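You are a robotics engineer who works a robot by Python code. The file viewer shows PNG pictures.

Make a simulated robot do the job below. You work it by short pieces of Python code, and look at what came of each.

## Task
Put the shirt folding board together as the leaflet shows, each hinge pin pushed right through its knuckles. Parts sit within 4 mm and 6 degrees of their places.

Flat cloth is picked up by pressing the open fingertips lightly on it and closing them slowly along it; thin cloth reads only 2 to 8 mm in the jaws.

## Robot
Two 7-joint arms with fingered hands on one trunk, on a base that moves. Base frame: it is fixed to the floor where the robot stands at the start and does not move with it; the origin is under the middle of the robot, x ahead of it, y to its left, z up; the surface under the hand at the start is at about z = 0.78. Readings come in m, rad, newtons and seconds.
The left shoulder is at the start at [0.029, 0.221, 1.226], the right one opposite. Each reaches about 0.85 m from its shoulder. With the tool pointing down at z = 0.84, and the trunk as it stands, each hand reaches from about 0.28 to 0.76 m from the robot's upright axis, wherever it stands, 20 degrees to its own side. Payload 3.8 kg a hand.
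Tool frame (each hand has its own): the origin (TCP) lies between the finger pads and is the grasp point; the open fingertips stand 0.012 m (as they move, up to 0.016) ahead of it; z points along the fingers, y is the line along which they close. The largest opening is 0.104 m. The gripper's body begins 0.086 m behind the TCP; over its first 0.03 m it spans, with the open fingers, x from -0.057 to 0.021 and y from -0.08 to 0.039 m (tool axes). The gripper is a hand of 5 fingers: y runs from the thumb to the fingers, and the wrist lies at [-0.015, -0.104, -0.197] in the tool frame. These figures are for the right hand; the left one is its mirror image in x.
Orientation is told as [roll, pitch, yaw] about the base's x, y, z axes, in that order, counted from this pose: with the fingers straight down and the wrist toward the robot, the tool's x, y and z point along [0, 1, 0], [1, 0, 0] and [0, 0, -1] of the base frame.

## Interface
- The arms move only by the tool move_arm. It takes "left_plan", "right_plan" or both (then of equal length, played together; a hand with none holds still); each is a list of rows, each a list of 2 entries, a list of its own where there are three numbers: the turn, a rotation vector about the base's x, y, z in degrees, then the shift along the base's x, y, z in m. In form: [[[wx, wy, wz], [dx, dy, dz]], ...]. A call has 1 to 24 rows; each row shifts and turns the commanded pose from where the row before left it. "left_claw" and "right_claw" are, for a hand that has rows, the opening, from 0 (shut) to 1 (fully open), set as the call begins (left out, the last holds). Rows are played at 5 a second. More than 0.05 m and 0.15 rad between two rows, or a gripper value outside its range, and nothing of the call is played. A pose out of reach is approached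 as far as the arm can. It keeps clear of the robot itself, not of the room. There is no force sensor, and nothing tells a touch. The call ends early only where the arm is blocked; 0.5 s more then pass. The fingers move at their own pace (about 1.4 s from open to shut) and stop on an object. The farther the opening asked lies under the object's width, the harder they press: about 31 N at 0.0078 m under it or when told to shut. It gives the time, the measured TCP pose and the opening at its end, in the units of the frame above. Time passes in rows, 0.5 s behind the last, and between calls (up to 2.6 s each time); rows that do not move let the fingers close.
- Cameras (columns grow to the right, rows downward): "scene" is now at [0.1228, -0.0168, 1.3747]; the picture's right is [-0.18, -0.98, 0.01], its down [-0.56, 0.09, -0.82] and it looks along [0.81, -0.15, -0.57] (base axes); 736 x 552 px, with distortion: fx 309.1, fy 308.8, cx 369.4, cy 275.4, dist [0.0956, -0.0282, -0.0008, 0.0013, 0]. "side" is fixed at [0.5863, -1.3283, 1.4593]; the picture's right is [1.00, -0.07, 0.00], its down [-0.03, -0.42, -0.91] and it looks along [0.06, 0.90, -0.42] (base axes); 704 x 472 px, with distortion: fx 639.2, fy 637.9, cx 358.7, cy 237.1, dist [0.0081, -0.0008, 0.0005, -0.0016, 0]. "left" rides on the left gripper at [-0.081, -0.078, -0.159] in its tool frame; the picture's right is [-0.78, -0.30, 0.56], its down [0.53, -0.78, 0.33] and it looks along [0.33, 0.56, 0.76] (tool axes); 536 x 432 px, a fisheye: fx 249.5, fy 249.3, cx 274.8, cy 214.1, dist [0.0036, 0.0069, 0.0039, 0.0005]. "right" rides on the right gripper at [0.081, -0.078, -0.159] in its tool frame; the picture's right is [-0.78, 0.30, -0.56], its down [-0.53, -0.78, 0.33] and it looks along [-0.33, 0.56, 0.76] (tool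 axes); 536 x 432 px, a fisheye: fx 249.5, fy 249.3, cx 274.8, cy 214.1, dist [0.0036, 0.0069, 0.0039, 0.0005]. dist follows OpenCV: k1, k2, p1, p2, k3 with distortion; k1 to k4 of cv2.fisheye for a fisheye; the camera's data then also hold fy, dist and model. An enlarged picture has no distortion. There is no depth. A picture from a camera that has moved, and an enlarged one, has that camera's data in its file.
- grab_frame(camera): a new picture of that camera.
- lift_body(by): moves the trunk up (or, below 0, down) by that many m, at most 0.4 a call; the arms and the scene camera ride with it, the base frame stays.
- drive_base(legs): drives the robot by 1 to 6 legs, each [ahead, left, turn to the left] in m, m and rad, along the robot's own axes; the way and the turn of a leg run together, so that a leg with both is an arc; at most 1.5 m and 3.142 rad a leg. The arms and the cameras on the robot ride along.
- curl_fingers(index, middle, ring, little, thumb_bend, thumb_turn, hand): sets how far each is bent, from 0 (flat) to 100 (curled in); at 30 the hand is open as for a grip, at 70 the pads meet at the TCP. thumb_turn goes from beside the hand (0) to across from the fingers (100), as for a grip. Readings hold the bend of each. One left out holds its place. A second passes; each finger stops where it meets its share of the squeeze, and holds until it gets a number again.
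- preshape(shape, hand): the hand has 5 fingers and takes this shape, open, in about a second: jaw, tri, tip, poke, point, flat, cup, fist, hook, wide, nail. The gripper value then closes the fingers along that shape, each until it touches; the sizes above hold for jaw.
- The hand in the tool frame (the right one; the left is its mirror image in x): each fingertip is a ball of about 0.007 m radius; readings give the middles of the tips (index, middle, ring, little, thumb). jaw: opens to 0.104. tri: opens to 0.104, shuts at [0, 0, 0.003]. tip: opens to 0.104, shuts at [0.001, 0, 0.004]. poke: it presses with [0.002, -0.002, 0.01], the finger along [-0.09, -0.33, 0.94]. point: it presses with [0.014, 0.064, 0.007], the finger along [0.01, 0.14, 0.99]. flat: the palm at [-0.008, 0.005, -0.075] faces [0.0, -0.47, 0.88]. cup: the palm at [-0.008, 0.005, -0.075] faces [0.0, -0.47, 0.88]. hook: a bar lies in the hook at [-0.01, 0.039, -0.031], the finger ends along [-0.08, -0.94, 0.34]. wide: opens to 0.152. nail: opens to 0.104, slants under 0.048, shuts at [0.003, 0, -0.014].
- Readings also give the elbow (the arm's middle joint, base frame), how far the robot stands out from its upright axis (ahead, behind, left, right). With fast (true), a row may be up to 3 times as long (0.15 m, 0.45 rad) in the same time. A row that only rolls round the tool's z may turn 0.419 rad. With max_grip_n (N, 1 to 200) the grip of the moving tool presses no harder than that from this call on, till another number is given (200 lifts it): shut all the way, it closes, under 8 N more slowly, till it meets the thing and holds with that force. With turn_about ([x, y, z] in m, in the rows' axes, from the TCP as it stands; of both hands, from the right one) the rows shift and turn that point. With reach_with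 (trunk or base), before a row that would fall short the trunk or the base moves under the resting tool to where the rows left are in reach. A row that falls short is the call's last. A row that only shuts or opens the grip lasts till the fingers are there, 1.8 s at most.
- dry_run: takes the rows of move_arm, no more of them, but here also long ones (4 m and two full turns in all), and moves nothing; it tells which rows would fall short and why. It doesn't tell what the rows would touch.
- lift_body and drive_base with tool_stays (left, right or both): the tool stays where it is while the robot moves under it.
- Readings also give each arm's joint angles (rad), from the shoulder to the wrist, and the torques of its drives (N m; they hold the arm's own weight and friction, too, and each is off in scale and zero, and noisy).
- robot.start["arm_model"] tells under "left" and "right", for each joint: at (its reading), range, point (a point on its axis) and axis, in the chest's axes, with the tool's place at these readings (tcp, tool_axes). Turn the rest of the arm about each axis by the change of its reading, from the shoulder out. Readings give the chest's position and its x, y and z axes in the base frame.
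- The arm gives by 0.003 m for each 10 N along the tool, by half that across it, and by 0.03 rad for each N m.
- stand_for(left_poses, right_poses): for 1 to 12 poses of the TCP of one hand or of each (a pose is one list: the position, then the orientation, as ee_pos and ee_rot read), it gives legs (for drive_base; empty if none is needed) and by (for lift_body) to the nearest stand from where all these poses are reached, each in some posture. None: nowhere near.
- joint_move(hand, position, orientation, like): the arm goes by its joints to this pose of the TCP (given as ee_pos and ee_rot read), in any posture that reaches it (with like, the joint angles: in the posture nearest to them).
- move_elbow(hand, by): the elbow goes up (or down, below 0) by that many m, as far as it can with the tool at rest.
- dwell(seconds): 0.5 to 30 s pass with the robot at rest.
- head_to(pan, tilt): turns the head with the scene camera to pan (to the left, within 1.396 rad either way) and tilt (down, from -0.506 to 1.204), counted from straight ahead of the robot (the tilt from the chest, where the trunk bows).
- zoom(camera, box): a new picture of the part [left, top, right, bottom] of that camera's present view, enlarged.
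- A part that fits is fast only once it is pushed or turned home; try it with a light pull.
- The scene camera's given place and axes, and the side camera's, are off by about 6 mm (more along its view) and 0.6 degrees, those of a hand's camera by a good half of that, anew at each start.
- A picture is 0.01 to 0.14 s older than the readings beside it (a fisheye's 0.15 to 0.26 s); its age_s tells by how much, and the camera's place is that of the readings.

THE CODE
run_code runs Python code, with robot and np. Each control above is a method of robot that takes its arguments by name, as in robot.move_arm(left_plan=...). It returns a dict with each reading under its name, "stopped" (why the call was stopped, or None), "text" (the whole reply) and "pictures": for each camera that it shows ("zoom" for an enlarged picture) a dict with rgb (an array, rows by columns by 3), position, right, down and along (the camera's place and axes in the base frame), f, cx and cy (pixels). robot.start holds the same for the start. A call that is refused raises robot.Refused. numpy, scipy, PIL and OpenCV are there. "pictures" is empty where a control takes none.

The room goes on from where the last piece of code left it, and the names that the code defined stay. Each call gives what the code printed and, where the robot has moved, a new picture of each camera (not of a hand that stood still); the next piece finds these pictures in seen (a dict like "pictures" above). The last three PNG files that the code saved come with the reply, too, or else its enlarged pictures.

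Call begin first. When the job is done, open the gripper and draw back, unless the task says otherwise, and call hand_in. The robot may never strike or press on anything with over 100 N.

Request:
begin()

```text
The code runs in /workdir/runs/start0.
t: 0.0
left_ee_pos: [0.3323, 0.4381, 1.0354]
left_ee_rot: [0.0, -0.001, -0.002]
left_gripper_width: 0.1036
left_shape: jaw
left_bend: [30.0, 30.0, 30.0, 30.0, 30.0, 97.0]
left_fingertips: [[-0.0068, 0.0581, 0.003], [0.0113, 0.0584, 0.0042], [0.0276, 0.0603, -0.0002], [0.0427, 0.0567, -0.0191], [0.0002, -0.0587, 0.0025]]
left_joint angles: [-0.358, 0.745, 0.908, 2.316, 1.101, -1.6, 0.033]
left_joint torques: [3.24, 6.0, 4.48, 4.23, -0.08, 0.84, -0.05]
left_elbow: [-0.0348, 0.436, 1.0389]
right_ee_pos: [0.4343, -0.2699, 1.121]
right_ee_rot: [0.001, 0.0, 0.0]
right_gripper_width: 0.1036
right_shape: jaw
right_bend: [30.0, 30.0, 30.0, 30.0, 30.0, 97.0]
right_fingertips: [[0.0059, 0.0584, 0.003], [-0.0106, 0.0587, 0.0039], [-0.0283, 0.0583, 0.0004], [-0.0431, 0.0567, -0.0184], [-0.0003, -0.0585, 0.0023]]
right_joint angles: [-0.051, 1.951, 0.314, 2.26, 1.478, -1.026, 0.916]
right_joint torques: [7.69, 7.76, 7.26, -2.99, -0.46, 0.45, -0.01]
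right_elbow: [0.0717, -0.4907, 1.3391]
trunk travel left (down, up): [-0.3, 0.157]
robot x, y, heading: [0.0017, -0.0014, -0.0]
stands out: [0.509, 0.316, 0.5, 0.567]
chest position: [-0.0113, -0.0001, 1.2288]
chest axes: [[0.9978, 0.0, -0.0663], [0.0, 1.0, 0.0], [0.0663, 0.0, 0.9978]]
head pan, tilt: [-0.178, 0.541]
at 0 s; pictures: scene, right, left, side
```

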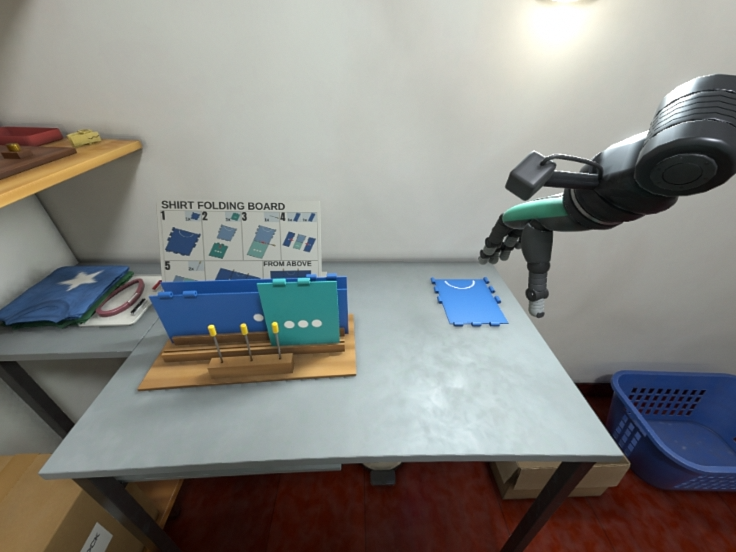

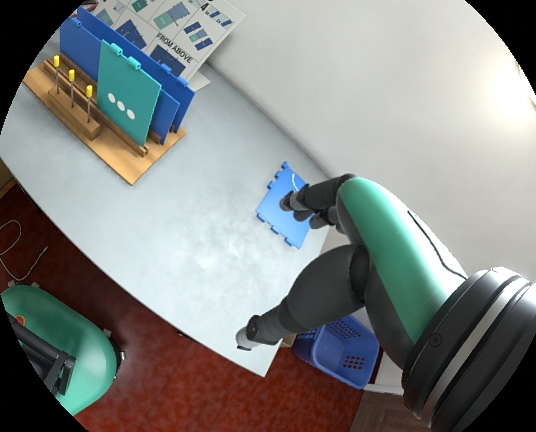

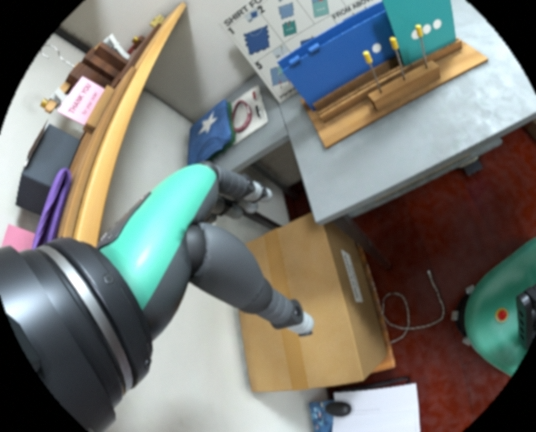

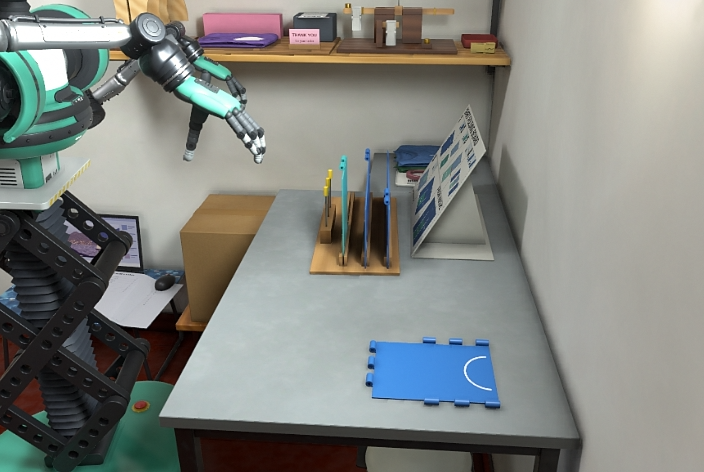

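```python
print(robot.start.keys())
print(robot.start['arm_model'])
import os
from PIL import Image
def Z(cam, box, name=None):
    r=robot.zoom(camera=cam, box=box)
    p=r['pictures']['zoom']
    if name: Image.fromarray(p['rgb']).save(name+'.png')
    return p
p=Z('scene',[150,190,330,300],'a')
print({k:v for k,v in p.items() if k!='rgb'}, p['rgb'].shape)
p=Z('scene',[130,260,370,400],'b')
p=Z('side',[350,320,520,420],'c')
```

```text
dict_keys(['stopped', 'text', 't', 'left_ee_pos', 'left_ee_rot', 'left_gripper_width', 'left_shape', 'left_bend', 'left_fingertips', 'left_joint angles', 'left_joint torques', 'left_elbow', 'right_ee_pos', 'right_ee_rot', 'right_gripper_width', 'right_shape', 'right_bend', 'right_fingertips', 'right_joint angles', 'right_joint torques', 'right_elbow', 'trunk travel left (down, up)', 'robot x, y, heading', 'stands out', 'chest position', 'chest axes', 'head pan, tilt', 'pictures', 'arm_model'])
{'left': {'at': [-0.35797, 0.74438, 0.9067, 2.31518, 1.10095, -1.60082, 0.03316], 'range': [[-1.15192, 2.96706], [-0.40143, 2.56563], [-2.56563, 2.56563], [0.03491, 2.51327], [-2.86234, 2.86234], [-2.00713, 2.00713], [-3.00197, 3.00197]], 'point': [[0.0399, 0.1521, 0.0003], [0.0399, 0.2211, 0.0003], [0.0173, 0.2804, -0.0601], [-0.0128, 0.4361, -0.1925], [0.0742, 0.4589, -0.1309], [0.2385, 0.4516, 0.0197], [0.2745, 0.4516, -0.0219]], 'axis': [[0.0, -1.0, 0.0], [0.9366, 0.0, -0.3503], [0.2577, -0.6776, 0.6889], [0.5913, -0.4533, -0.667], [-0.7366, 0.0331, -0.6755], [-0.025, -0.9995, -0.0217], [-0.6534, -0.0001, 0.757]], 'slides': [False, False, False, False, False, False, False], 'tcp': [0.3558, 0.4366, -0.1702], 'tool_axes': [[-0.0001, 1.0, 0.0], [0.9978, 0.0001, 0.0662], [0.0662, 0.0, -0.9978]]}, 'right': {'at': [-0.05079, 1.9511, 0.31486, 2.26003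, 1.47917, -1.02713, 0.91665], 'range': [[-1.15192, 2.96706], [-0.40143, 2.56563], [-2.56563, 2.56563], [0.03491, 2.51327], [-2.86234, 2.86234], [-2.00713, 2.00713], [-3.00197, 3.00197]], 'point': [[0.0399, -0.1521, 0.0002], [0.0399, -0.2211, 0.0002], [0.0415, -0.3025, 0.0327], [0.0739, -0.4889, 0.1156], [0.1693, -0.4366, 0.1232], [0.3325, -0.2851, 0.1117], [0.3685, -0.2851, 0.0701]], 'axis': [[0.0, -1.0, 0.0], [-0.9987, 0.0, 0.0506], [0.0188, -0.9285, 0.3708], [-0.2647, 0.353, 0.8974], [0.7321, 0.6793, -0.0513], [0.6008, -0.6084, 0.5185], [0.6535, 0.0002, -0.757]], 'slides': [False, False, False, False, False, False, False], 'tcp': [0.4498, -0.2701, -0.0781], 'tool_axes': [[-0.0002, 1.0, 0.0001], [0.9978, 0.0002, 0.0663], [0.0663, 0.0001, -0.9978]]}}
{'position': array([ 0.1228, -0.0168,  1.3747]), 'right': array([-0.1771, -0.9841,  0.0118]), 'down': array([-0.5632,  0.0915, -0.8212]), 'along': array([ 0.8071, -0.1521, -0.5705]), 'f': 1318.1, 'cx': 902.7, 'cy': 403.4, 'age_s': 0.024} (550, 736, 3)
at 0 s; pictures: a.png, b.png, c.png
```

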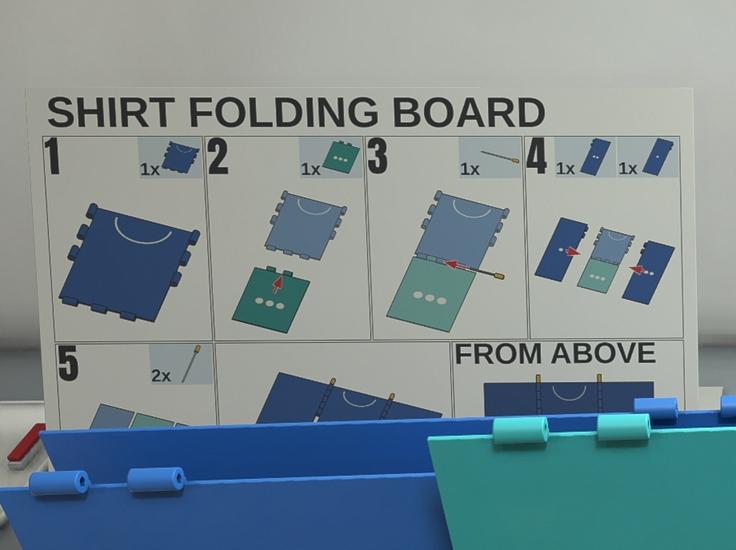

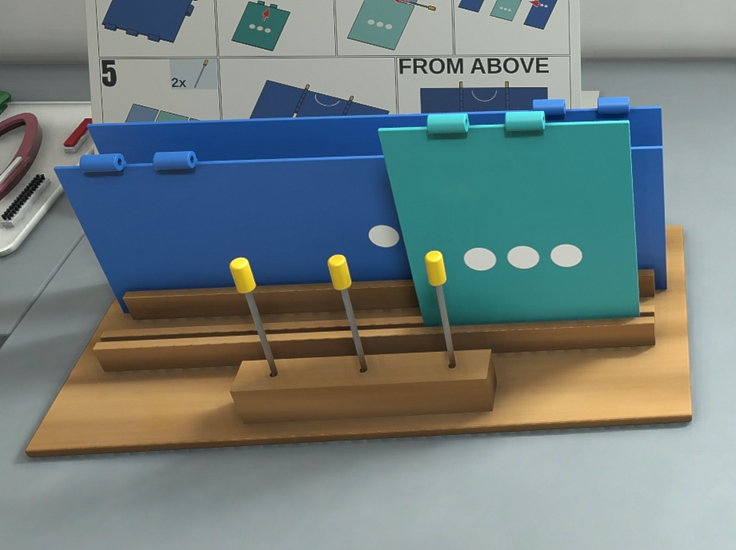

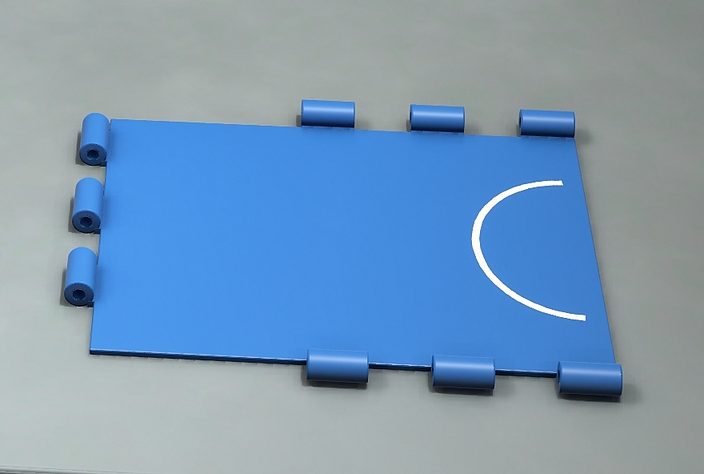

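```python
p=Z('scene',[235,205,325,275],'a')
p=Z('right',[90,0,250,130],'b')
p=Z('side',[290,90,510,290],'c')
```

```text
at 0 s; pictures: a.png, b.png, c.png
```

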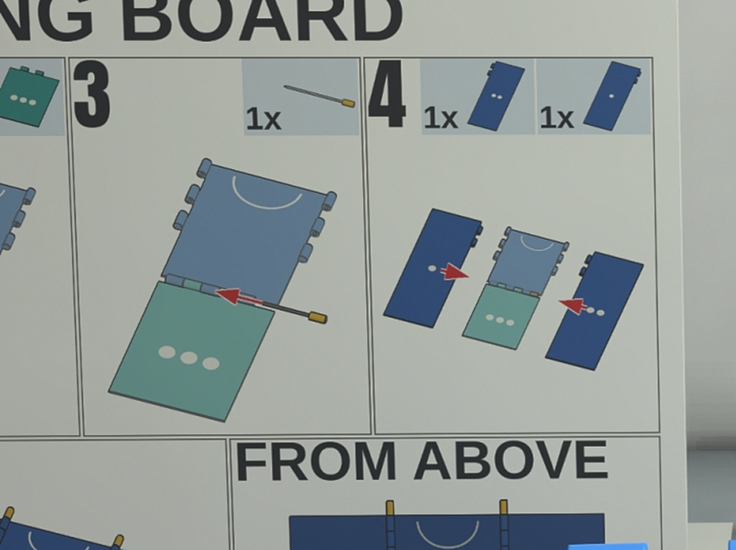

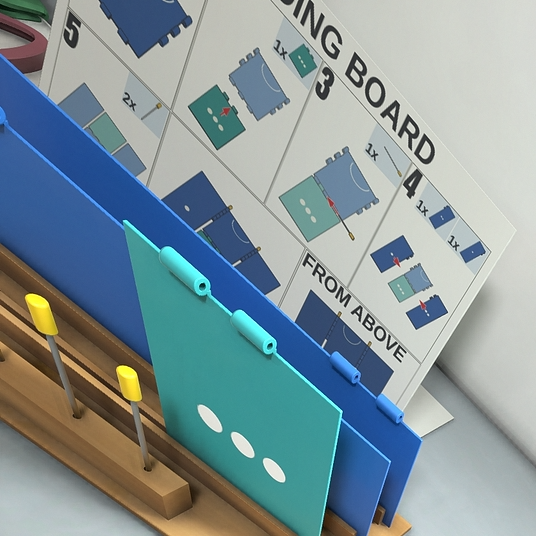

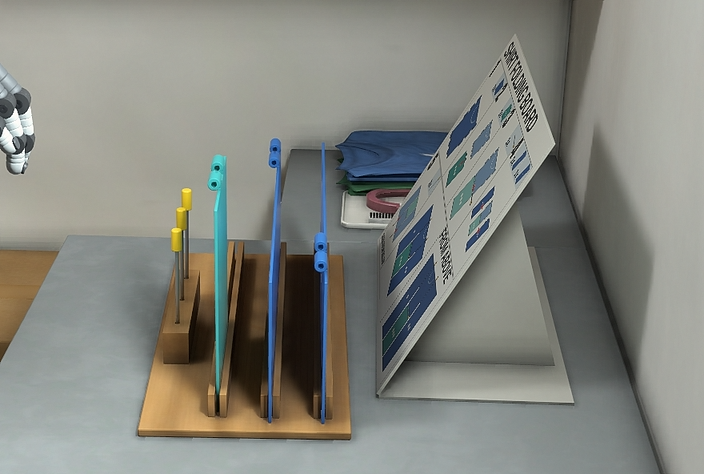

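```python
import cv2
from scipy.spatial.transform import Rotation as Rot
np.set_printoptions(precision=4, suppress=True, linewidth=150)
print({c:{k:v for k,v in p.items() if k!='rgb'} for c,p in robot.start['pictures'].items()})
def camR(p): return np.array([p['right'],p['down'],p['along']]).T
def Kof(p): return np.array([[p['f'],0,p['cx']],[0,p.get('fy',p['f']),p['cy']],[0,0,1.]])
def ray(p,u,v):
    K=Kof(p)
    pt=np.array([[[u,v]]],float)
    if 'dist' in p and p['dist'] is not None:
        d=np.array(p['dist'],float)
        if len(d)==4: x=cv2.fisheye.undistortPoints(pt,K,d)[0,0]
        else: x=cv2.undistortPoints(pt,K,d)[0,0]
    else: x=np.array([(u-K[0,2])/K[0,0],(v-K[1,2])/K[1,1]])
    d=camR(p)@np.array([x[0],x[1],1.]); return np.array(p['position'],float), d/np.linalg.norm(d)
def onz(p,u,v,z):
    o,d=ray(p,u,v); return o+d*(z-o[2])/d[2]
def onplane(p,u,v,p0,n):
    o,d=ray(p,u,v); n=np.array(n,float); return o+d*((np.array(p0)-o)@n)/(d@n)
def tri(*obs):
    A=np.zeros((3,3));b=np.zeros(3);rs=[]
    for p,u,v in obs:
        o,d=ray(p,u,v);M=np.eye(3)-np.outer(d,d);A+=M;b+=M@o;rs.append((o,M))
    X=np.linalg.solve(A,b)
    return X,[round(float(np.linalg.norm(M@(X-o))),4) for o,M in rs]
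def proj(p,X):
    X=np.atleast_2d(np.array(X,float)); c=(X-np.array(p['position']))@camR(p); K=Kof(p)
    if 'dist' in p and p['dist'] is not None:
        d=np.array(p['dist'],float)
        if len(d)==4: return cv2.fisheye.projectPoints(c[None],np.zeros(3),np.zeros(3),K,d)[0][0]
        return cv2.projectPoints(c,np.zeros(3),np.zeros(3),K,d)[0][:,0]
    return np.c_[K[0,0]*c[:,0]/c[:,2]+K[0,2],K[1,1]*c[:,1]/c[:,2]+K[1,2]]
S=robot.start['pictures']
for nm,a,b in [('tableNL',(39,474),(280,190)),('tableNR',(627,458),(160,421)),('rackNR',(356,374),(310,273)),('pinR',(275,323),(326,186)),('panelNR',(443,322),(371,398)),('panelFR',(488,278),(498,402)),('panelFL',(433,279),(488,341))]:
    print(nm,tri((S['scene'],*a),(S['side'],*b)))
```

```text
{'scene': {'position': array([ 0.1228, -0.0168,  1.3747]), 'right': array([-0.1771, -0.9841,  0.0118]), 'down': array([-0.5632,  0.0915, -0.8212]), 'along': array([ 0.8071, -0.1521, -0.5705]), 'f': 309.1, 'cx': 369.4, 'cy': 275.4, 'fy': 308.8, 'dist': array([ 0.0956, -0.0282, -0.0008,  0.0013,  0.    ]), 'model': 'radial', 'age_s': 0.024}, 'right': {'position': array([ 0.3547, -0.1879,  1.2795]), 'right': array([ 0.2959, -0.776 ,  0.557 ]), 'down': array([-0.7754, -0.5356, -0.3342]), 'along': array([ 0.5577, -0.3331, -0.7603]), 'f': 249.5, 'cx': 274.8, 'cy': 214.1, 'fy': 249.3, 'dist': array([0.0036, 0.0069, 0.0039, 0.0005]), 'model': 'fisheye', 'age_s': 0.225}, 'left': {'position': array([0.256 , 0.3567, 1.1932]), 'right': array([-0.2966, -0.776 , -0.5565]), 'down': array([-0.7772,  0.5348, -0.3315]), 'along': array([ 0.5549,  0.3342, -0.7618]), 'f': 249.5, 'cx': 274.8, 'cy': 214.1, 'fy': 249.3, 'dist': array([0.0036, 0.0069, 0.0039, 0.0005]), 'model': 'fisheye', 'age_s': 0.251}, 'side': {'position': array([ 0.5863, -1.3283,  1.4593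]), 'right': array([ 0.9977, -0.0679,  0.    ]), 'down': array([-0.0288, -0.4225, -0.9059]), 'along': array([ 0.0616,  0.9038, -0.4235]), 'f': 639.2, 'cx': 358.7, 'cy': 237.1, 'fy': 637.9, 'dist': array([ 0.0081, -0.0008,  0.0005, -0.0016,  0.    ]), 'model': 'radial', 'age_s': 0.037}}
tableNL (array([0.4758, 0.468 , 0.7823]), [0.0027, 0.0027])
tableNR (array([ 0.3315, -0.5274,  0.7775]), [0.0001, 0.0001])
rackNR (array([ 0.5664, -0.0745,  0.7899]), [0.0036, 0.0036])
pinR (array([0.6069, 0.0827, 0.9349]), [0.0021, 0.0021])
panelNR (array([ 0.7089, -0.3734,  0.7178]), [0.0477, 0.0477])
panelFR (array([ 0.8606, -0.543 ,  0.7984]), [0.0013, 0.0013])
panelFL (array([ 0.8887, -0.3708,  0.7945]), [0.0011, 0.0011])
at 0 s; pictures: none, as the robot has not moved
```

```python
R0=np.array([[0,1,0],[1,0,0],[0,0,-1.]]).T
def eul2R(e): return Rot.from_euler('xyz',e).as_matrix()@R0
def R2eul(R): return Rot.from_matrix(R@R0.T).as_euler('xyz')
def Rx(a): return Rot.from_euler('x',a,degrees=True).as_matrix()
def Ry(a): return Rot.from_euler('y',a,degrees=True).as_matrix()
def Rz(a): return Rot.from_euler('z',a,degrees=True).as_matrix()
st=dict(robot.start)
def upd(r):
    global st
    st.update({k:v for k,v in r.items()})
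    if r.get('stopped'): print('STOPPED:',r['stopped'])
    return r
def pose(h): return np.array(st[h+'_ee_pos'],float), eul2R(st[h+'_ee_rot'])
def rows_between(p0,Ra,p1,Rb,step=0.04,astep=7.5,nmin=1):
    rv=Rot.from_matrix(Rb@Ra.T).as_rotvec(degrees=True); d=np.array(p1,float)-p0
    n=max(nmin,int(np.ceil(np.linalg.norm(d)/step-1e-9)),int(np.ceil(np.linalg.norm(rv)/astep-1e-9)))
    return [[list(map(float,rv/n)),list(map(float,d/n))] for _ in range(n)]
def play(h,rows,claw=None,**kw):
    r=None
    for i in range(0,len(rows),24):
        a={h+'_plan':rows[i:i+24]}
        if claw is not None and i==0: a[h+'_claw']=claw
        r=upd(robot.move_arm(**a,**kw))
        if r.get('stopped'): break
    return r
def show(h):
    print(h,'pos',np.array(st[h+'_ee_pos']),'rot',np.degrees(st[h+'_ee_rot']).round(1),'w',st[h+'_gripper_width'],'q',st[h+'_joint angles'],'elb',st[h+'_elbow'])
def goto(h,p=None,R=None,step=0.04,astep=7.5,claw=None,**kw):
    p0,Ra=pose(h)
    p=p0 if p is None else np.array(p,float); R=Ra if R is None else R
    r=play(h,rows_between(p0,Ra,p,R,step,astep),claw,**kw)
    p1,R1=pose(h)
    print(h,'at',p1,'err mm',((p1-p)*1000).round(1),'deg',Rot.from_matrix(R1@R.T).as_rotvec(degrees=True).round(1))
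    return r
def dry(h,p,R=None):
    p0,Ra=pose(h); R=Ra if R is None else R
    rv=Rot.from_matrix(R@Ra.T).as_rotvec(degrees=True)
    r=robot.dry_run(**{h+'_plan':[[list(map(float,rv)),list(map(float,np.array(p)-p0))]]})
    print(r['text'])
dry('right',[0.66,-0.02,1.11])
r=goto('right',[0.66,-0.02,1.11])
print(r['text'])
```

```text
right hand would fall short: row 1 (row 1: joint 1, 2 at its end (1 is at the shoulder); short by 0.094 m and 0.0 rad; another posture of the arm reaches the last pose; with reach_with the robot looks for a place from which the rows are in reach)
right fingertips at the last pose, as now bent (base frame): [[0.717, -0.014, 1.107], [0.718, -0.031, 1.105], [0.718, -0.048, 1.109], [0.716, -0.063, 1.128], [0.6, -0.02, 1.107]]
right at [ 0.5939 -0.0921  1.113 ] err mm [-66.1 -72.1   3. ] deg [-0.   0.1 -0. ]
t: 2.0
left_ee_pos: [0.3321, 0.4378, 1.0354]
left_ee_rot: [0.0, -0.001, -0.002]
left_gripper_width: 0.1036
left_shape: jaw
left_bend: [30.0, 30.0, 30.0, 30.0, 30.0, 97.0]
left_fingertips: [[-0.0068, 0.0581, 0.003], [0.0113, 0.0584, 0.0042], [0.0276, 0.0603, -0.0002], [0.0427, 0.0567, -0.0191], [0.0002, -0.0587, 0.0025]]
left_joint angles: [-0.361, 0.742, 0.902, 2.314, 1.096, -1.595, 0.031]
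left_joint torques: [3.27, 6.38, 4.66, 4.6, -0.07, 0.82, -0.06]
left_elbow: [-0.0365, 0.4343, 1.0364]
right_ee_pos: [0.5939, -0.0921, 1.113]
right_ee_rot: [0.001, 0.002, 0.0]
right_gripper_width: 0.1036
right_shape: jaw
right_bend: [30.0, 30.0, 30.0, 30.0, 30.0, 97.0]
right_fingertips: [[0.0059, 0.0584, 0.003], [-0.0106, 0.0587, 0.0039], [-0.0283, 0.0583, 0.0004], [-0.0431, 0.0567, -0.0184], [-0.0003, -0.0585, 0.0023]]
right_joint angles: [-1.166, 2.56, 1.358, 1.564, 1.3, -1.197, 1.061]
right_joint torques: [16.13, 0.32, 7.88, -1.77, -0.67, 0.42, 0.02]
right_elbow: [0.2781, -0.3575, 1.3088]
right hand out of reach, approached as far as the arm can: row 7 (row 7: joint 1, 2 at its end (1 is at the shoulder); short by 0.022 m and 0.0 rad)
right joints allow a turn about the tool's z of: [0.0, -1.047]
trunk travel left (down, up): [-0.3, 0.157]
robot x, y, heading: [0.0017, -0.0015, -0.0]
stands out: [0.67, 0.316, 0.499, 0.43]
chest position: [-0.0109, -0.0006, 1.2295]
chest axes: [[0.9979, -0.0001, -0.0645], [0.0002, 1.0, 0.0002], [0.0645, -0.0003, 0.9979]]
head pan, tilt: [-0.178, 0.541]
at 2 s; pictures: scene, right, side
```

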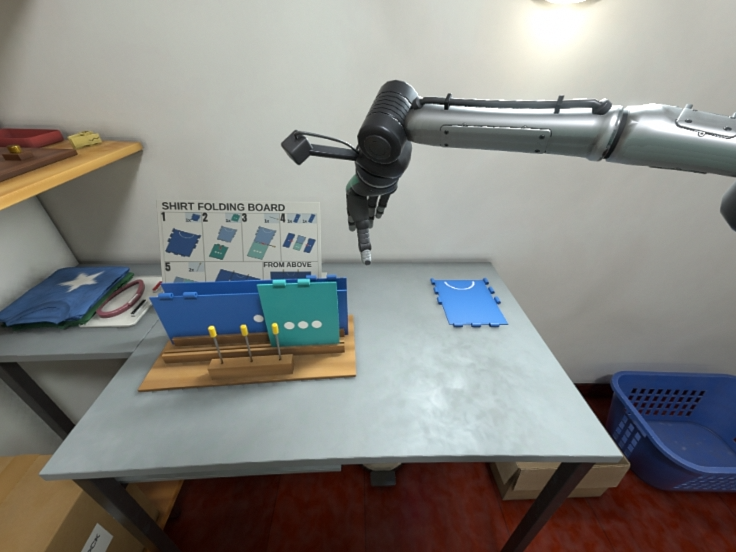

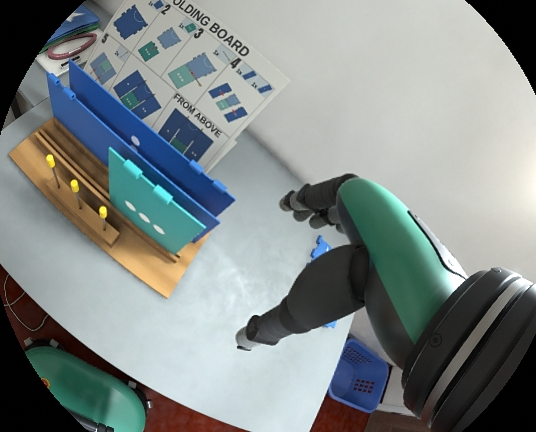

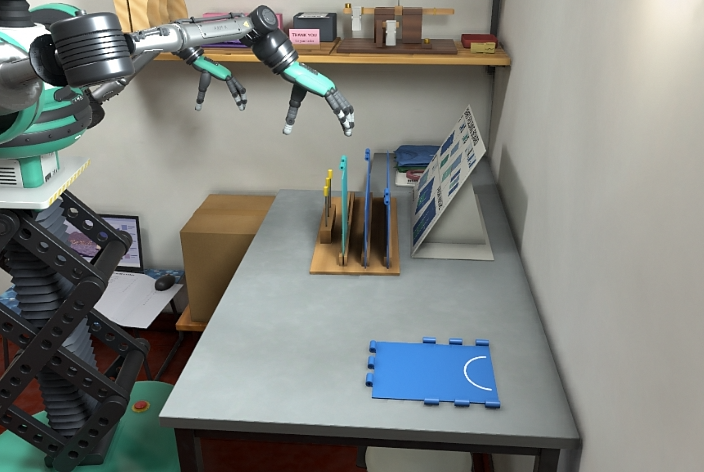

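```python
p=Z('right',[150,85,230,175],'a')
p=Z('right',[80,40,170,125],'b')
p=Z('right',[30,50,240,290],'c')
PA=r['pictures']
```

```text
at 2 s; pictures: a.png, b.png, c.png
```

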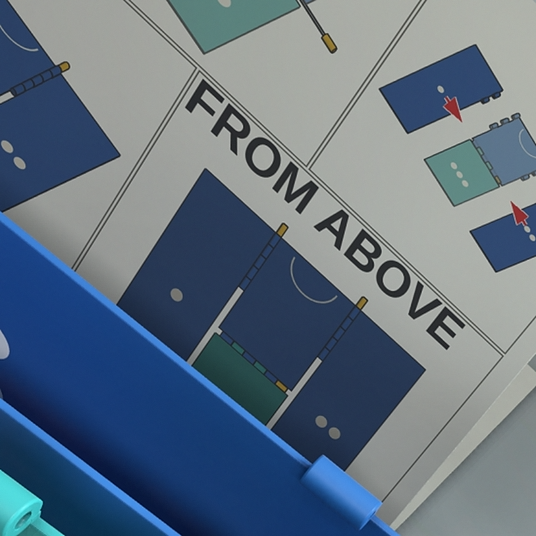

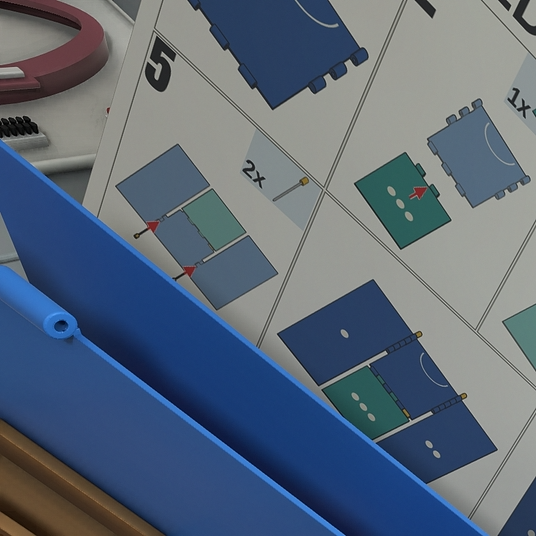

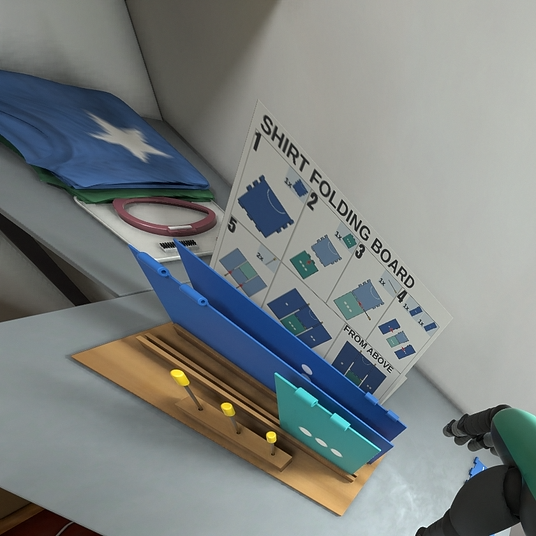

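```python
p=Z('right',[85,50,125,90],'a')
p=Z('side',[305,135,405,285],'b')
p=Z('scene',[420,265,520,335],'c')
```

```text
at 2 s; pictures: a.png, b.png, c.png
```

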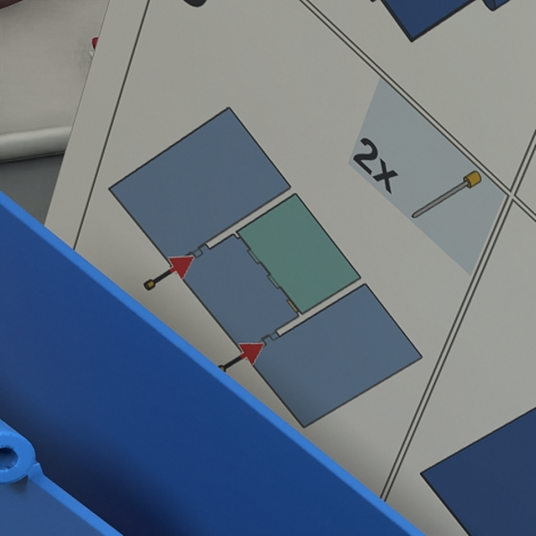

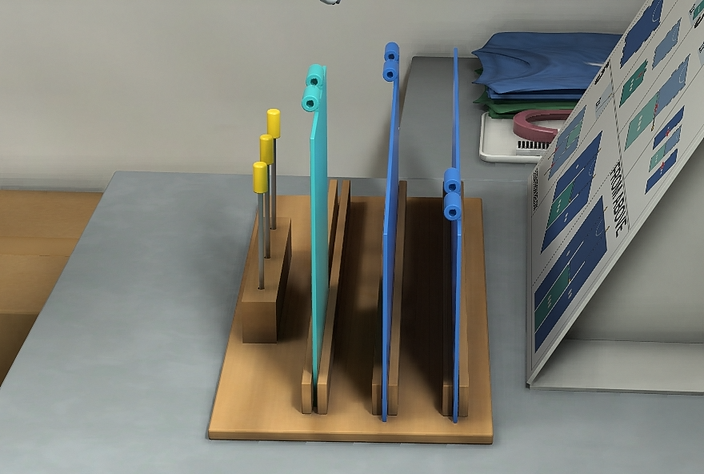

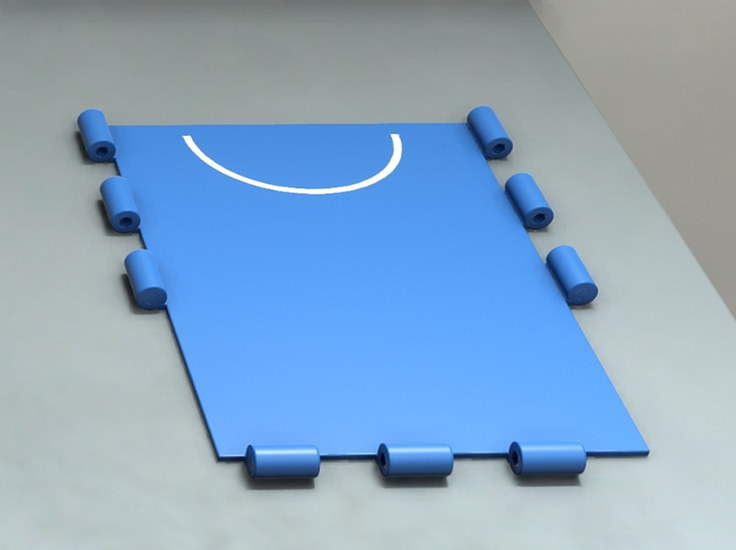

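```python
pc=p
for nm,uv in [('NL',(217,457)),('NR',(648,450)),('FL',(106,126)),('FR',(471,123))]:
    print(nm,onz(pc,*uv,0.783))
for nm,uv in [('k1a',(250,461)),('k1b',(319,461)),('k2a',(383,460)),('k2b',(452,459)),('k3a',(515,459)),('k3b',(582,458)),('L3',(152,297)),('L2',(126,221)),('L1',(103,152)),('R3',(582,293)),('R2',(539,217)),('R1',(499,148))]:
    print(nm,onz(pc,*uv,0.787))
ps=robot.zoom(camera='side',box=[350,320,520,420])['pictures']['zoom']
for nm,uv in [('NL',(110,119)),('NR',(90,350)),('FL',(576,138)),('FR',(614,372))]:
    print(nm,onz(ps,*uv,0.783))
for nm,uv in [('k1b',(93,154)),('k2b',(86,222)),('k3b',(79,294))]:
    print(nm,onz(ps,*uv,0.787))
print(tri((pc,217,457),(ps,110,119)),tri((pc,648,450),(ps,90,350)))
for nm,uv in [('NL',(39,474)),('NR',(627,458)),('FR',(492,263))]: print(nm,onz(S['scene'],*uv,0.78))
for nm,uv in [('NL',(280,190)),('NR',(160,419)),('FR',(581,438))]: print(nm,onz(S['side'],*uv,0.78))
```

```text
NL [ 0.6982 -0.3494  0.783 ]
NR [ 0.6754 -0.5074  0.783 ]
FL [ 0.9031 -0.3812  0.783 ]
FR [ 0.8792 -0.5409  0.783 ]
k1a [ 0.6904 -0.3582  0.787 ]
k1b [ 0.6862 -0.3829  0.787 ]
k2a [ 0.6829 -0.4061  0.787 ]
k2b [ 0.6792 -0.4311  0.787 ]
k3a [ 0.6754 -0.4537  0.787 ]
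k3b [ 0.6718 -0.4781  0.787 ]
L3 [ 0.7842 -0.3566  0.787 ]
L2 [ 0.8324 -0.3636  0.787 ]
L1 [ 0.8798 -0.3708  0.787 ]
R3 [ 0.7586 -0.526   0.787 ]
R2 [ 0.807  -0.5335  0.787 ]
R1 [ 0.8548 -0.5405  0.787 ]
NL [ 0.6867 -0.3434  0.783 ]
NR [ 0.6641 -0.5008  0.783 ]
FL [ 0.8908 -0.372   0.783 ]
FR [ 0.8658 -0.5277  0.783 ]
k1b [ 0.6762 -0.3753  0.787 ]
k2b [ 0.6691 -0.4236  0.787 ]
k3b [ 0.6622 -0.4709  0.787 ]
(array([ 0.6889, -0.3466,  0.7879]), [0.0035, 0.0035]) (array([ 0.6666, -0.5033,  0.7877]), [0.0035, 0.0035])
NL [0.4802 0.4722 0.78  ]
NR [ 0.3307 -0.5252  0.78  ]
FR [ 0.9701 -0.6188  0.78  ]
NL [0.4739 0.4685 0.78  ]
NR [ 0.3313 -0.5257  0.78  ]
FR [ 0.9694 -0.6117  0.78  ]
at 2 s; pictures: 017_zoom.png
```

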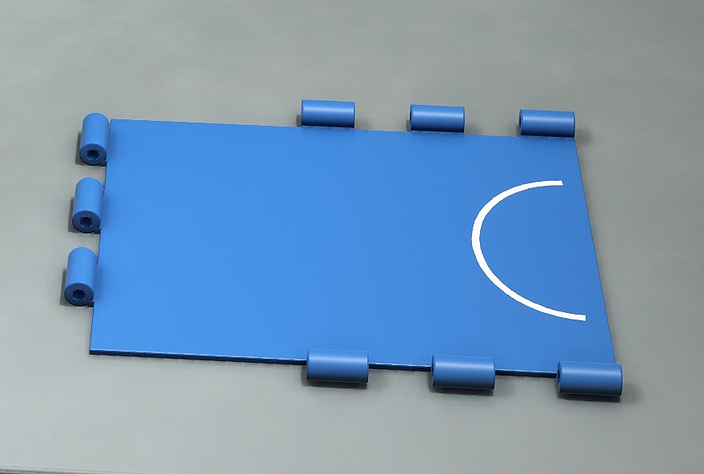

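```python
from scipy.optimize import least_squares
AM=robot.start['arm_model']
def fk_chest(h,q):
    m=AM[h]; R=np.eye(3); t=np.zeros(3); pts=[]
    for i in range(7):
        a=np.array(m['axis'][i]);a=a/np.linalg.norm(a);p=np.array(m['point'][i])
        pts.append(R@p+t)
        Ri=Rot.from_rotvec(a*(q[i]-m['at'][i])).as_matrix()
        t=R@(p-Ri@p)+t; R=R@Ri
    Rt=Rot.from_matrix(np.array(m['tool_axes']).T).as_matrix()
    return R@np.array(m['tcp'])+t, R@Rt, np.array(pts)
def chest(): return np.array(st['chest position']), np.array(st['chest axes']).T
def fk(h,q,ch=None):
    c,C=ch or chest(); p,R,pts=fk_chest(h,q); return C@p+c, C@R, pts@C.T+c
for h in ['left','right']:
    p,R,pts=fk(h,st[h+'_joint angles']); print(p,pose(h)[0],Rot.from_matrix(R@pose(h)[1].T).as_rotvec(degrees=True)); print(pts)
LO=np.array(AM['right']['range'])[:,0];HI=np.array(AM['right']['range'])[:,1]
def ik(h,p,R,q0,ch=None,w=0.003,mar=0.08):
    q0=np.clip(q0,LO+mar+1e-3,HI-mar-1e-3)
    def f(q):
        pp,RR,_=fk(h,q,ch); return np.r_[pp-p,0.2*Rot.from_matrix(RR@R.T).as_rotvec(),w*(q-q0)]
    s=least_squares(f,q0,bounds=(LO+mar,HI-mar),max_nfev=60)
    return s.x, np.linalg.norm(s.fun[:3]), np.linalg.norm(s.fun[3:6])/0.2
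TO=np.array([0.331,-0.5255,0.0]); TY=-8.15; RT=Rz(TY)
def T(u,v,z=0.78): return TO+RT@np.array([u,v,z])
def UV(X): return (np.array(X)-TO)@RT
r=upd(robot.head_to(pan=-0.7,tilt=1.0))
P=r['pictures']['scene']
```

```text
[0.3337 0.4361 1.0345] [0.3321 0.4378 1.0354] [0.0592 0.0039 0.1058]
[[ 0.029   0.1515  1.2273]
 [ 0.029   0.2205  1.2273]
 [ 0.0023  0.2797  1.1684]
 [-0.0367  0.435   1.038 ]
 [ 0.0545  0.4579  1.0931]
 [ 0.2291  0.4509  1.2316]
 [ 0.2623  0.4509  1.1878]]
[ 0.5946 -0.0926  1.1133] [ 0.5939 -0.0921  1.113 ] [-0.041  -0.1529  0.042 ]
[[ 0.0289 -0.1527  1.2271]
 [ 0.0289 -0.2217  1.2271]
 [ 0.0979 -0.2699  1.2516]
 [ 0.276  -0.358   1.308 ]
 [ 0.3602 -0.2891  1.3144]
 [ 0.49   -0.1077  1.3104]
 [ 0.5232 -0.1077  1.2666]]
Traceback (most recent call last):
  File "code8", line 29, in <module>
    P=r['pictures']['scene']
      ~~~~~~~~~~~~~^^^^^^^^^
KeyError: 'scene'
at 3 s; pictures: scene, side
```

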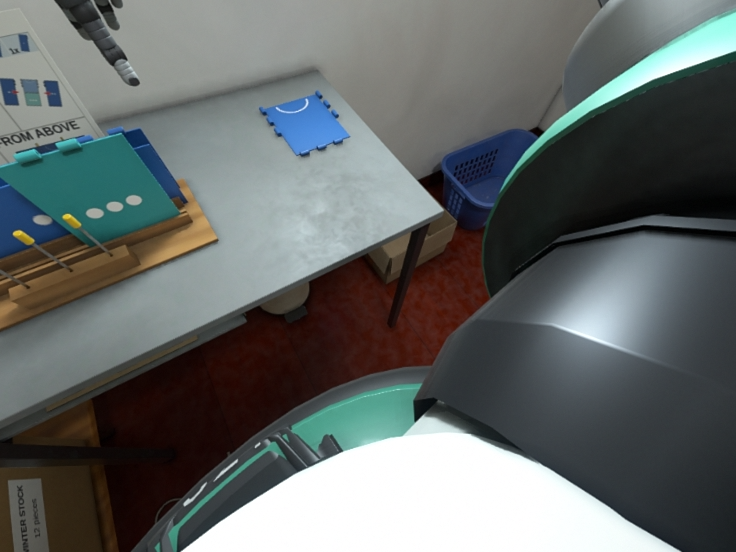

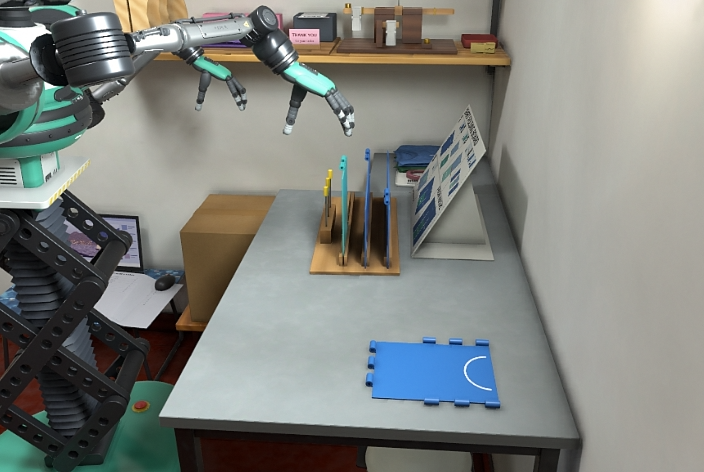

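```python
upd(robot.head_to(pan=0.1,tilt=0.65))
def G(cam): return robot.grab_frame(camera=cam)['pictures'][cam]
def zoom_at(cam,X,half,name=None,full=None,asp=None):
    f=full or G(cam); u,v=proj(f,X)[0]; H,W=f['rgb'].shape[:2]
    hh=half*(asp or (1 if cam in('left','right') else H/W))
    box=[int(round(max(0,u-half))),int(round(max(0,v-hh))),int(round(min(W,u+half))),int(round(min(H,v+hh)))]
    return Z(cam,box,name)
za=zoom_at('scene',[0.65,0.1,0.87],125,'a')
zb=Z('side',[305,135,405,285],'b')
zc=Z('right',[35,55,245,265],'c')
```

```text
at 5 s; pictures: scene, side, a.png, b.png, c.png
```

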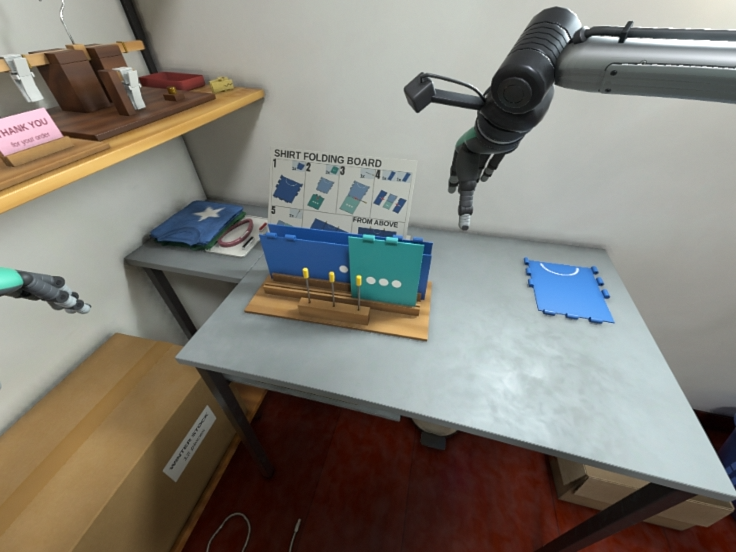

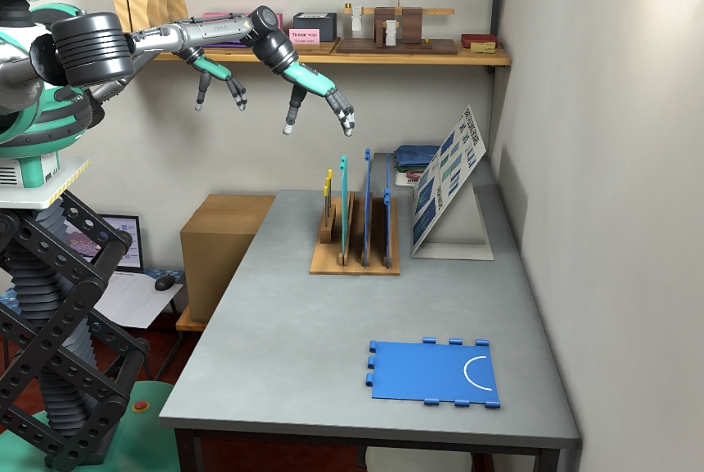

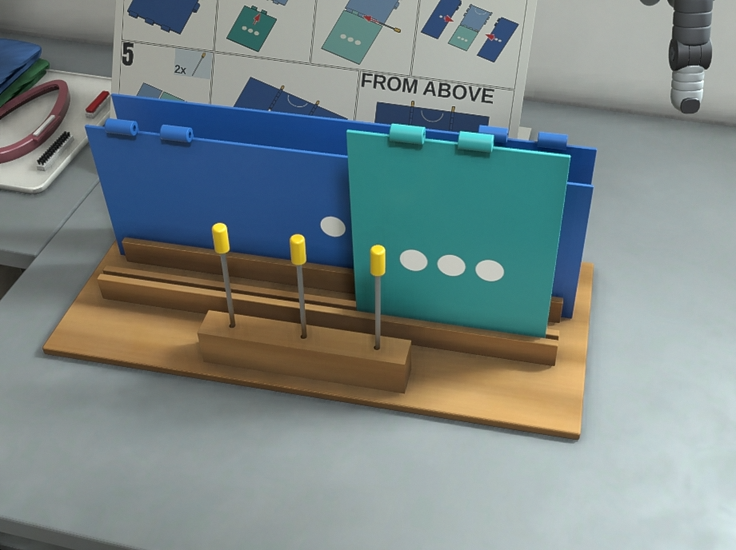

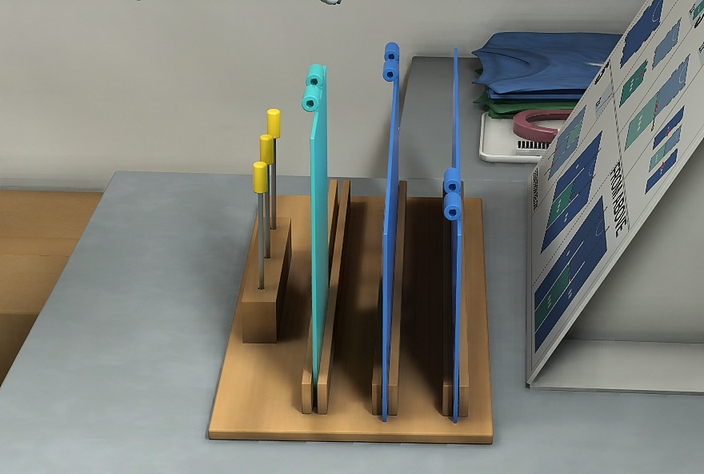

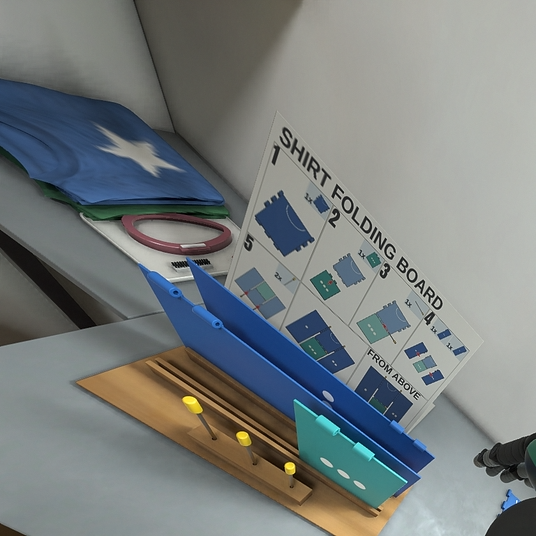

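```python
def tt(nm,*obs):
    X,e=tri(*obs); print(nm,UV(X).round(4),e); return X
tt('teal TL',(za,347,131),(zb,324,66),(zc,294,400))
tt('teal TR',(za,571,155),(zb,314,140),(zc,408,480))
tt('teal k1 R',(za,423,135),(zb,314,80),(zc,337,431))
tt('teal k2 R',(za,492,143),(zb,310,104),(zc,371,456))
tt('p1 TL',(za,86,125),(zc,138,264))
tt('p1 TR',(za,593,185),(zb,386,234),(zc,421,478))
tt('p1 k2R',(za,190,135),(zb,390,74),(zc,219,325))
tt('p1 BR',(za,572,318),(zb,384,421))
tt('p2 TL',(za,111,94),(zb,456,48),(zc,187,258))
tt('p2 TR',(za,596,149),(zb,459,232),(zc,435,458))
tt('pinL top',(za,219,226),(zb,273,111),(zc,189,401))
tt('pinM top',(za,297,237),(zb,266,137),(zc,242,436))
tt('pinR top',(za,378,248),(zb,260,164),(zc,290,466))
tt('pinR hole',(za,377,348),(zb,262,289),(zc,293,487))
tt('rack NR',(za,580,433),(zb,209,432))
tt('rack NL',(za,43,350),(zb,249,196),(zc,76,382))
tt('rack FR',(za,594,265),(zb,492,436))
```

```text
teal TL [0.2324 0.6717 0.9998] [0.0044, 0.0022, 0.0033]
teal TR [0.241  0.5153 0.9993] [0.003, 0.0036, 0.002]
teal k1 R [0.2306 0.616  1.0071] [0.0038, 0.0024, 0.0031]
teal k2 R [0.2327 0.569  1.006 ] [0.0033, 0.0032, 0.0019]
p1 TL [0.2781 0.9181 0.9371] [0.0048, 0.0048]
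p1 TR [0.2896 0.4965 0.9399] [0.0043, 0.0026, 0.0024]
p1 k2R [0.2733 0.8184 0.9464] [0.0055, 0.0025, 0.0051]
p1 BR [0.2895 0.499  0.7957] [0.0028, 0.0028]
p2 TL [0.3243 0.9169 0.9394] [0.0061, 0.0027, 0.0054]
p2 TR [0.3382 0.4986 0.9412] [0.0038, 0.0016, 0.0028]
pinL top [0.1836 0.758  0.9336] [0.0056, 0.0027, 0.0043]
pinM top [0.1851 0.6981 0.9336] [0.0055, 0.0029, 0.0038]
pinR top [0.1877 0.6384 0.9338] [0.0047, 0.0029, 0.0032]
pinR hole [0.1869 0.6413 0.8301] [0.0049, 0.0028, 0.0042]
rack NR [0.1685 0.4791 0.7931] [0.0036, 0.0036]
rack NL [0.1468 0.9206 0.7974] [0.0059, 0.0089, 0.0084]
rack FR [0.3657 0.4868 0.7933] [0.0027, 0.0027]
at 5 s; pictures: none, as the robot has not moved
```

```python
print(onplane(S['side'],148,350,[0,-0.12,0],[0,1,0]),onplane(S['side'],132,240,[0,-0.12,0],[0,1,0]),onplane(S['side'],88,160,[0,0.12,0],[0,1,0]))
def TR(yaw=0,tilt=0,roll=0):
    # tool orientation in table frame: yaw about vertical; tilt>0 turns the tool z toward the thumb side (-y)
    return RT@Rz(yaw)@Ry(tilt)@Rx(roll)@R0
def chest_at(u,v,head=0,dz=0):
    Rh=RT@Rz(head); C=Rh@Ry(3.75); return (T(u,v,1.229+dz)+Rh@np.array([-0.013,0,0]),C)
def margins(q): return np.minimum(q-LO,HI-q).min()
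def best_ik(h,p,R,ch=None,n=12,seed=0,pr=True):
    rng=np.random.default_rng(seed); out=[]
    for i in range(n):
        q0=rng.uniform(LO*0.7+HI*0.3,LO*0.3+HI*0.7) if i else np.array([0.3,0.7,0.5,1.5,0.5,-0.5,0])
        q,e,a=ik(h,p,R,q0,ch,w=0.0005)
        if e<0.003 and a<0.02: out.append(q)
    out.sort(key=lambda q:-margins(q))
    if pr:
        for q in out[:4]: print('  ',q.round(2),'m',round(margins(q),2),'elb',UV(fk(h,q,ch)[2][3]).round(2))
        if not out: print('   none',e,a)
    return out
ch=chest_at(-0.34,0.48)
print('grip flap'); best_ik('right',T(0.236,0.60,0.985),TR(3),ch)
print('B right start'); best_ik('right',T(0.12,0.40,0.97),TR(-90),ch)
print('B right end'); best_ik('right',T(0.12,0.25,0.80),TR(-90,55),ch)
print('B left end'); best_ik('right',T(0.21,0.15,0.80),TR(90,55),ch)
print('drag'); best_ik('right',T(0.37,0.15,0.795),TR(0),ch)
```

```text
[ 0.2012 -0.12    0.6315] [ 0.206  -0.12    0.9014] [0.062  0.12   0.9965]
grip flap
   [ 1.37 -0.02 -1.33  1.16  0.66 -1.38  1.11] m 0.38 elb [-0.03  0.29  1.16]
   [ 1.37 -0.02 -1.34  1.16 -2.49  1.38 -2.03] m 0.38 elb [-0.03  0.29  1.16]
   [ 1.73 -0.03 -1.85  1.16 -2.01  1.12 -1.82] m 0.37 elb [-0.02  0.3   1.25]
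   [ 1.13 -0.13 -0.98  1.16  0.29 -1.48  0.9 ] m 0.27 elb [-0.05  0.32  1.1 ]
B right start
   [ 1.74  0.25 -1.87  1.53 -1.66  1.92 -0.33] m 0.09 elb [-0.02  0.21  1.25]
   [ 1.74  0.26 -1.86  1.53  1.48 -1.93  2.81] m 0.08 elb [-0.02  0.21  1.25]
   [ 1.74  0.26 -1.86  1.53  1.48 -1.93  2.81] m 0.08 elb [-0.02  0.21  1.25]
B right end
   [ 1.07  1.04 -1.48  1.53 -1.54  1.02 -1.19] m 0.98 elb [-0.17  0.02  1.14]
   [ 0.97  1.03 -1.34  1.53 -1.59  1.07 -1.18] m 0.94 elb [-0.17  0.02  1.12]
   [ 0.95  1.03 -1.32  1.53  1.54 -1.08  1.96] m 0.93 elb [-0.17  0.02  1.12]
   [ 0.83  1.01 -1.16  1.53 -1.66  1.14 -1.19] m 0.87 elb [-0.18  0.03  1.11]
B left end
   [ 1.05  0.45 -1.16  0.9  -2.35  1.47  2.01] m 0.51 elb [-0.08  0.16  1.08]
   [ 0.95  0.4  -0.9   0.9   0.57 -1.54 -1.21] m 0.47 elb [-0.09  0.17  1.06]
   [ 0.94  0.39 -0.87  0.9   0.55 -1.54 -1.22] m 0.46 elb [-0.09  0.17  1.06]
   [ 0.91  0.37 -0.8   0.9   0.48 -1.56 -1.25] m 0.45 elb [-0.09  0.17  1.06]
drag
   none 0.008933248651608243 0.03227494814093398
at 5 s; pictures: none, as the robot has not moved
```

```python
print(UV(onz(seen['scene'],235,515,0)),UV(onz(seen['scene'],297,522,0)),UV(onz(seen['scene'],432,440,0)))
goto('right',T(0.08,0.27,1.08),TR(0))
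show('right')
r=upd(robot.move_elbow(hand='right',by=-0.2)); show('right')
print(r['text'][-500:])
```

```text
[-0.1009  1.0357  0.    ] [-0.0708  0.818   0.    ] [0.2998 0.3883 0.    ]
right at [ 0.45   -0.2713  1.0798] err mm [ 1.5 -1.7 -0.2] deg [0.2 0.  0.4]
right pos [ 0.45   -0.2713  1.0798] rot [ 0.2  0.1 -7.7] w 0.1036 q [-0.693, 1.808, 0.881, 2.248, 1.21, -1.21, 1.098] elb [0.1045, -0.5009, 1.2774]
right pos [ 0.448  -0.2715  1.0792] rot [ 0.1  0.1 -8.4] w 0.1036 q [-1.066, 1.766, 1.297, 2.251, 1.175, -1.304, 1.073] elb [0.1128, -0.5023, 1.2499]
-1.066, 1.766, 1.297, 2.251, 1.175, -1.304, 1.073]
right_joint torques: [9.7, 3.37, 8.48, -1.02, -0.64, 0.4, -0.05]
right_elbow: [0.1128, -0.5023, 1.2499]
right hand out of reach, approached as far as the arm can: row 1
trunk travel left (down, up): [-0.3, 0.157]
robot x, y, heading: [0.0017, -0.0014, -0.0]
stands out: [0.523, 0.316, 0.501, 0.571]
chest position: [-0.0105, -0.0001, 1.2235]
chest axes: [[0.9976, 0.0, -0.0693], [0.0, 1.0, 0.0], [0.0693, 0.0, 0.9976]]
head pan, tilt: [0.099, 0.649]
at 8 s; pictures: scene, right, side
```

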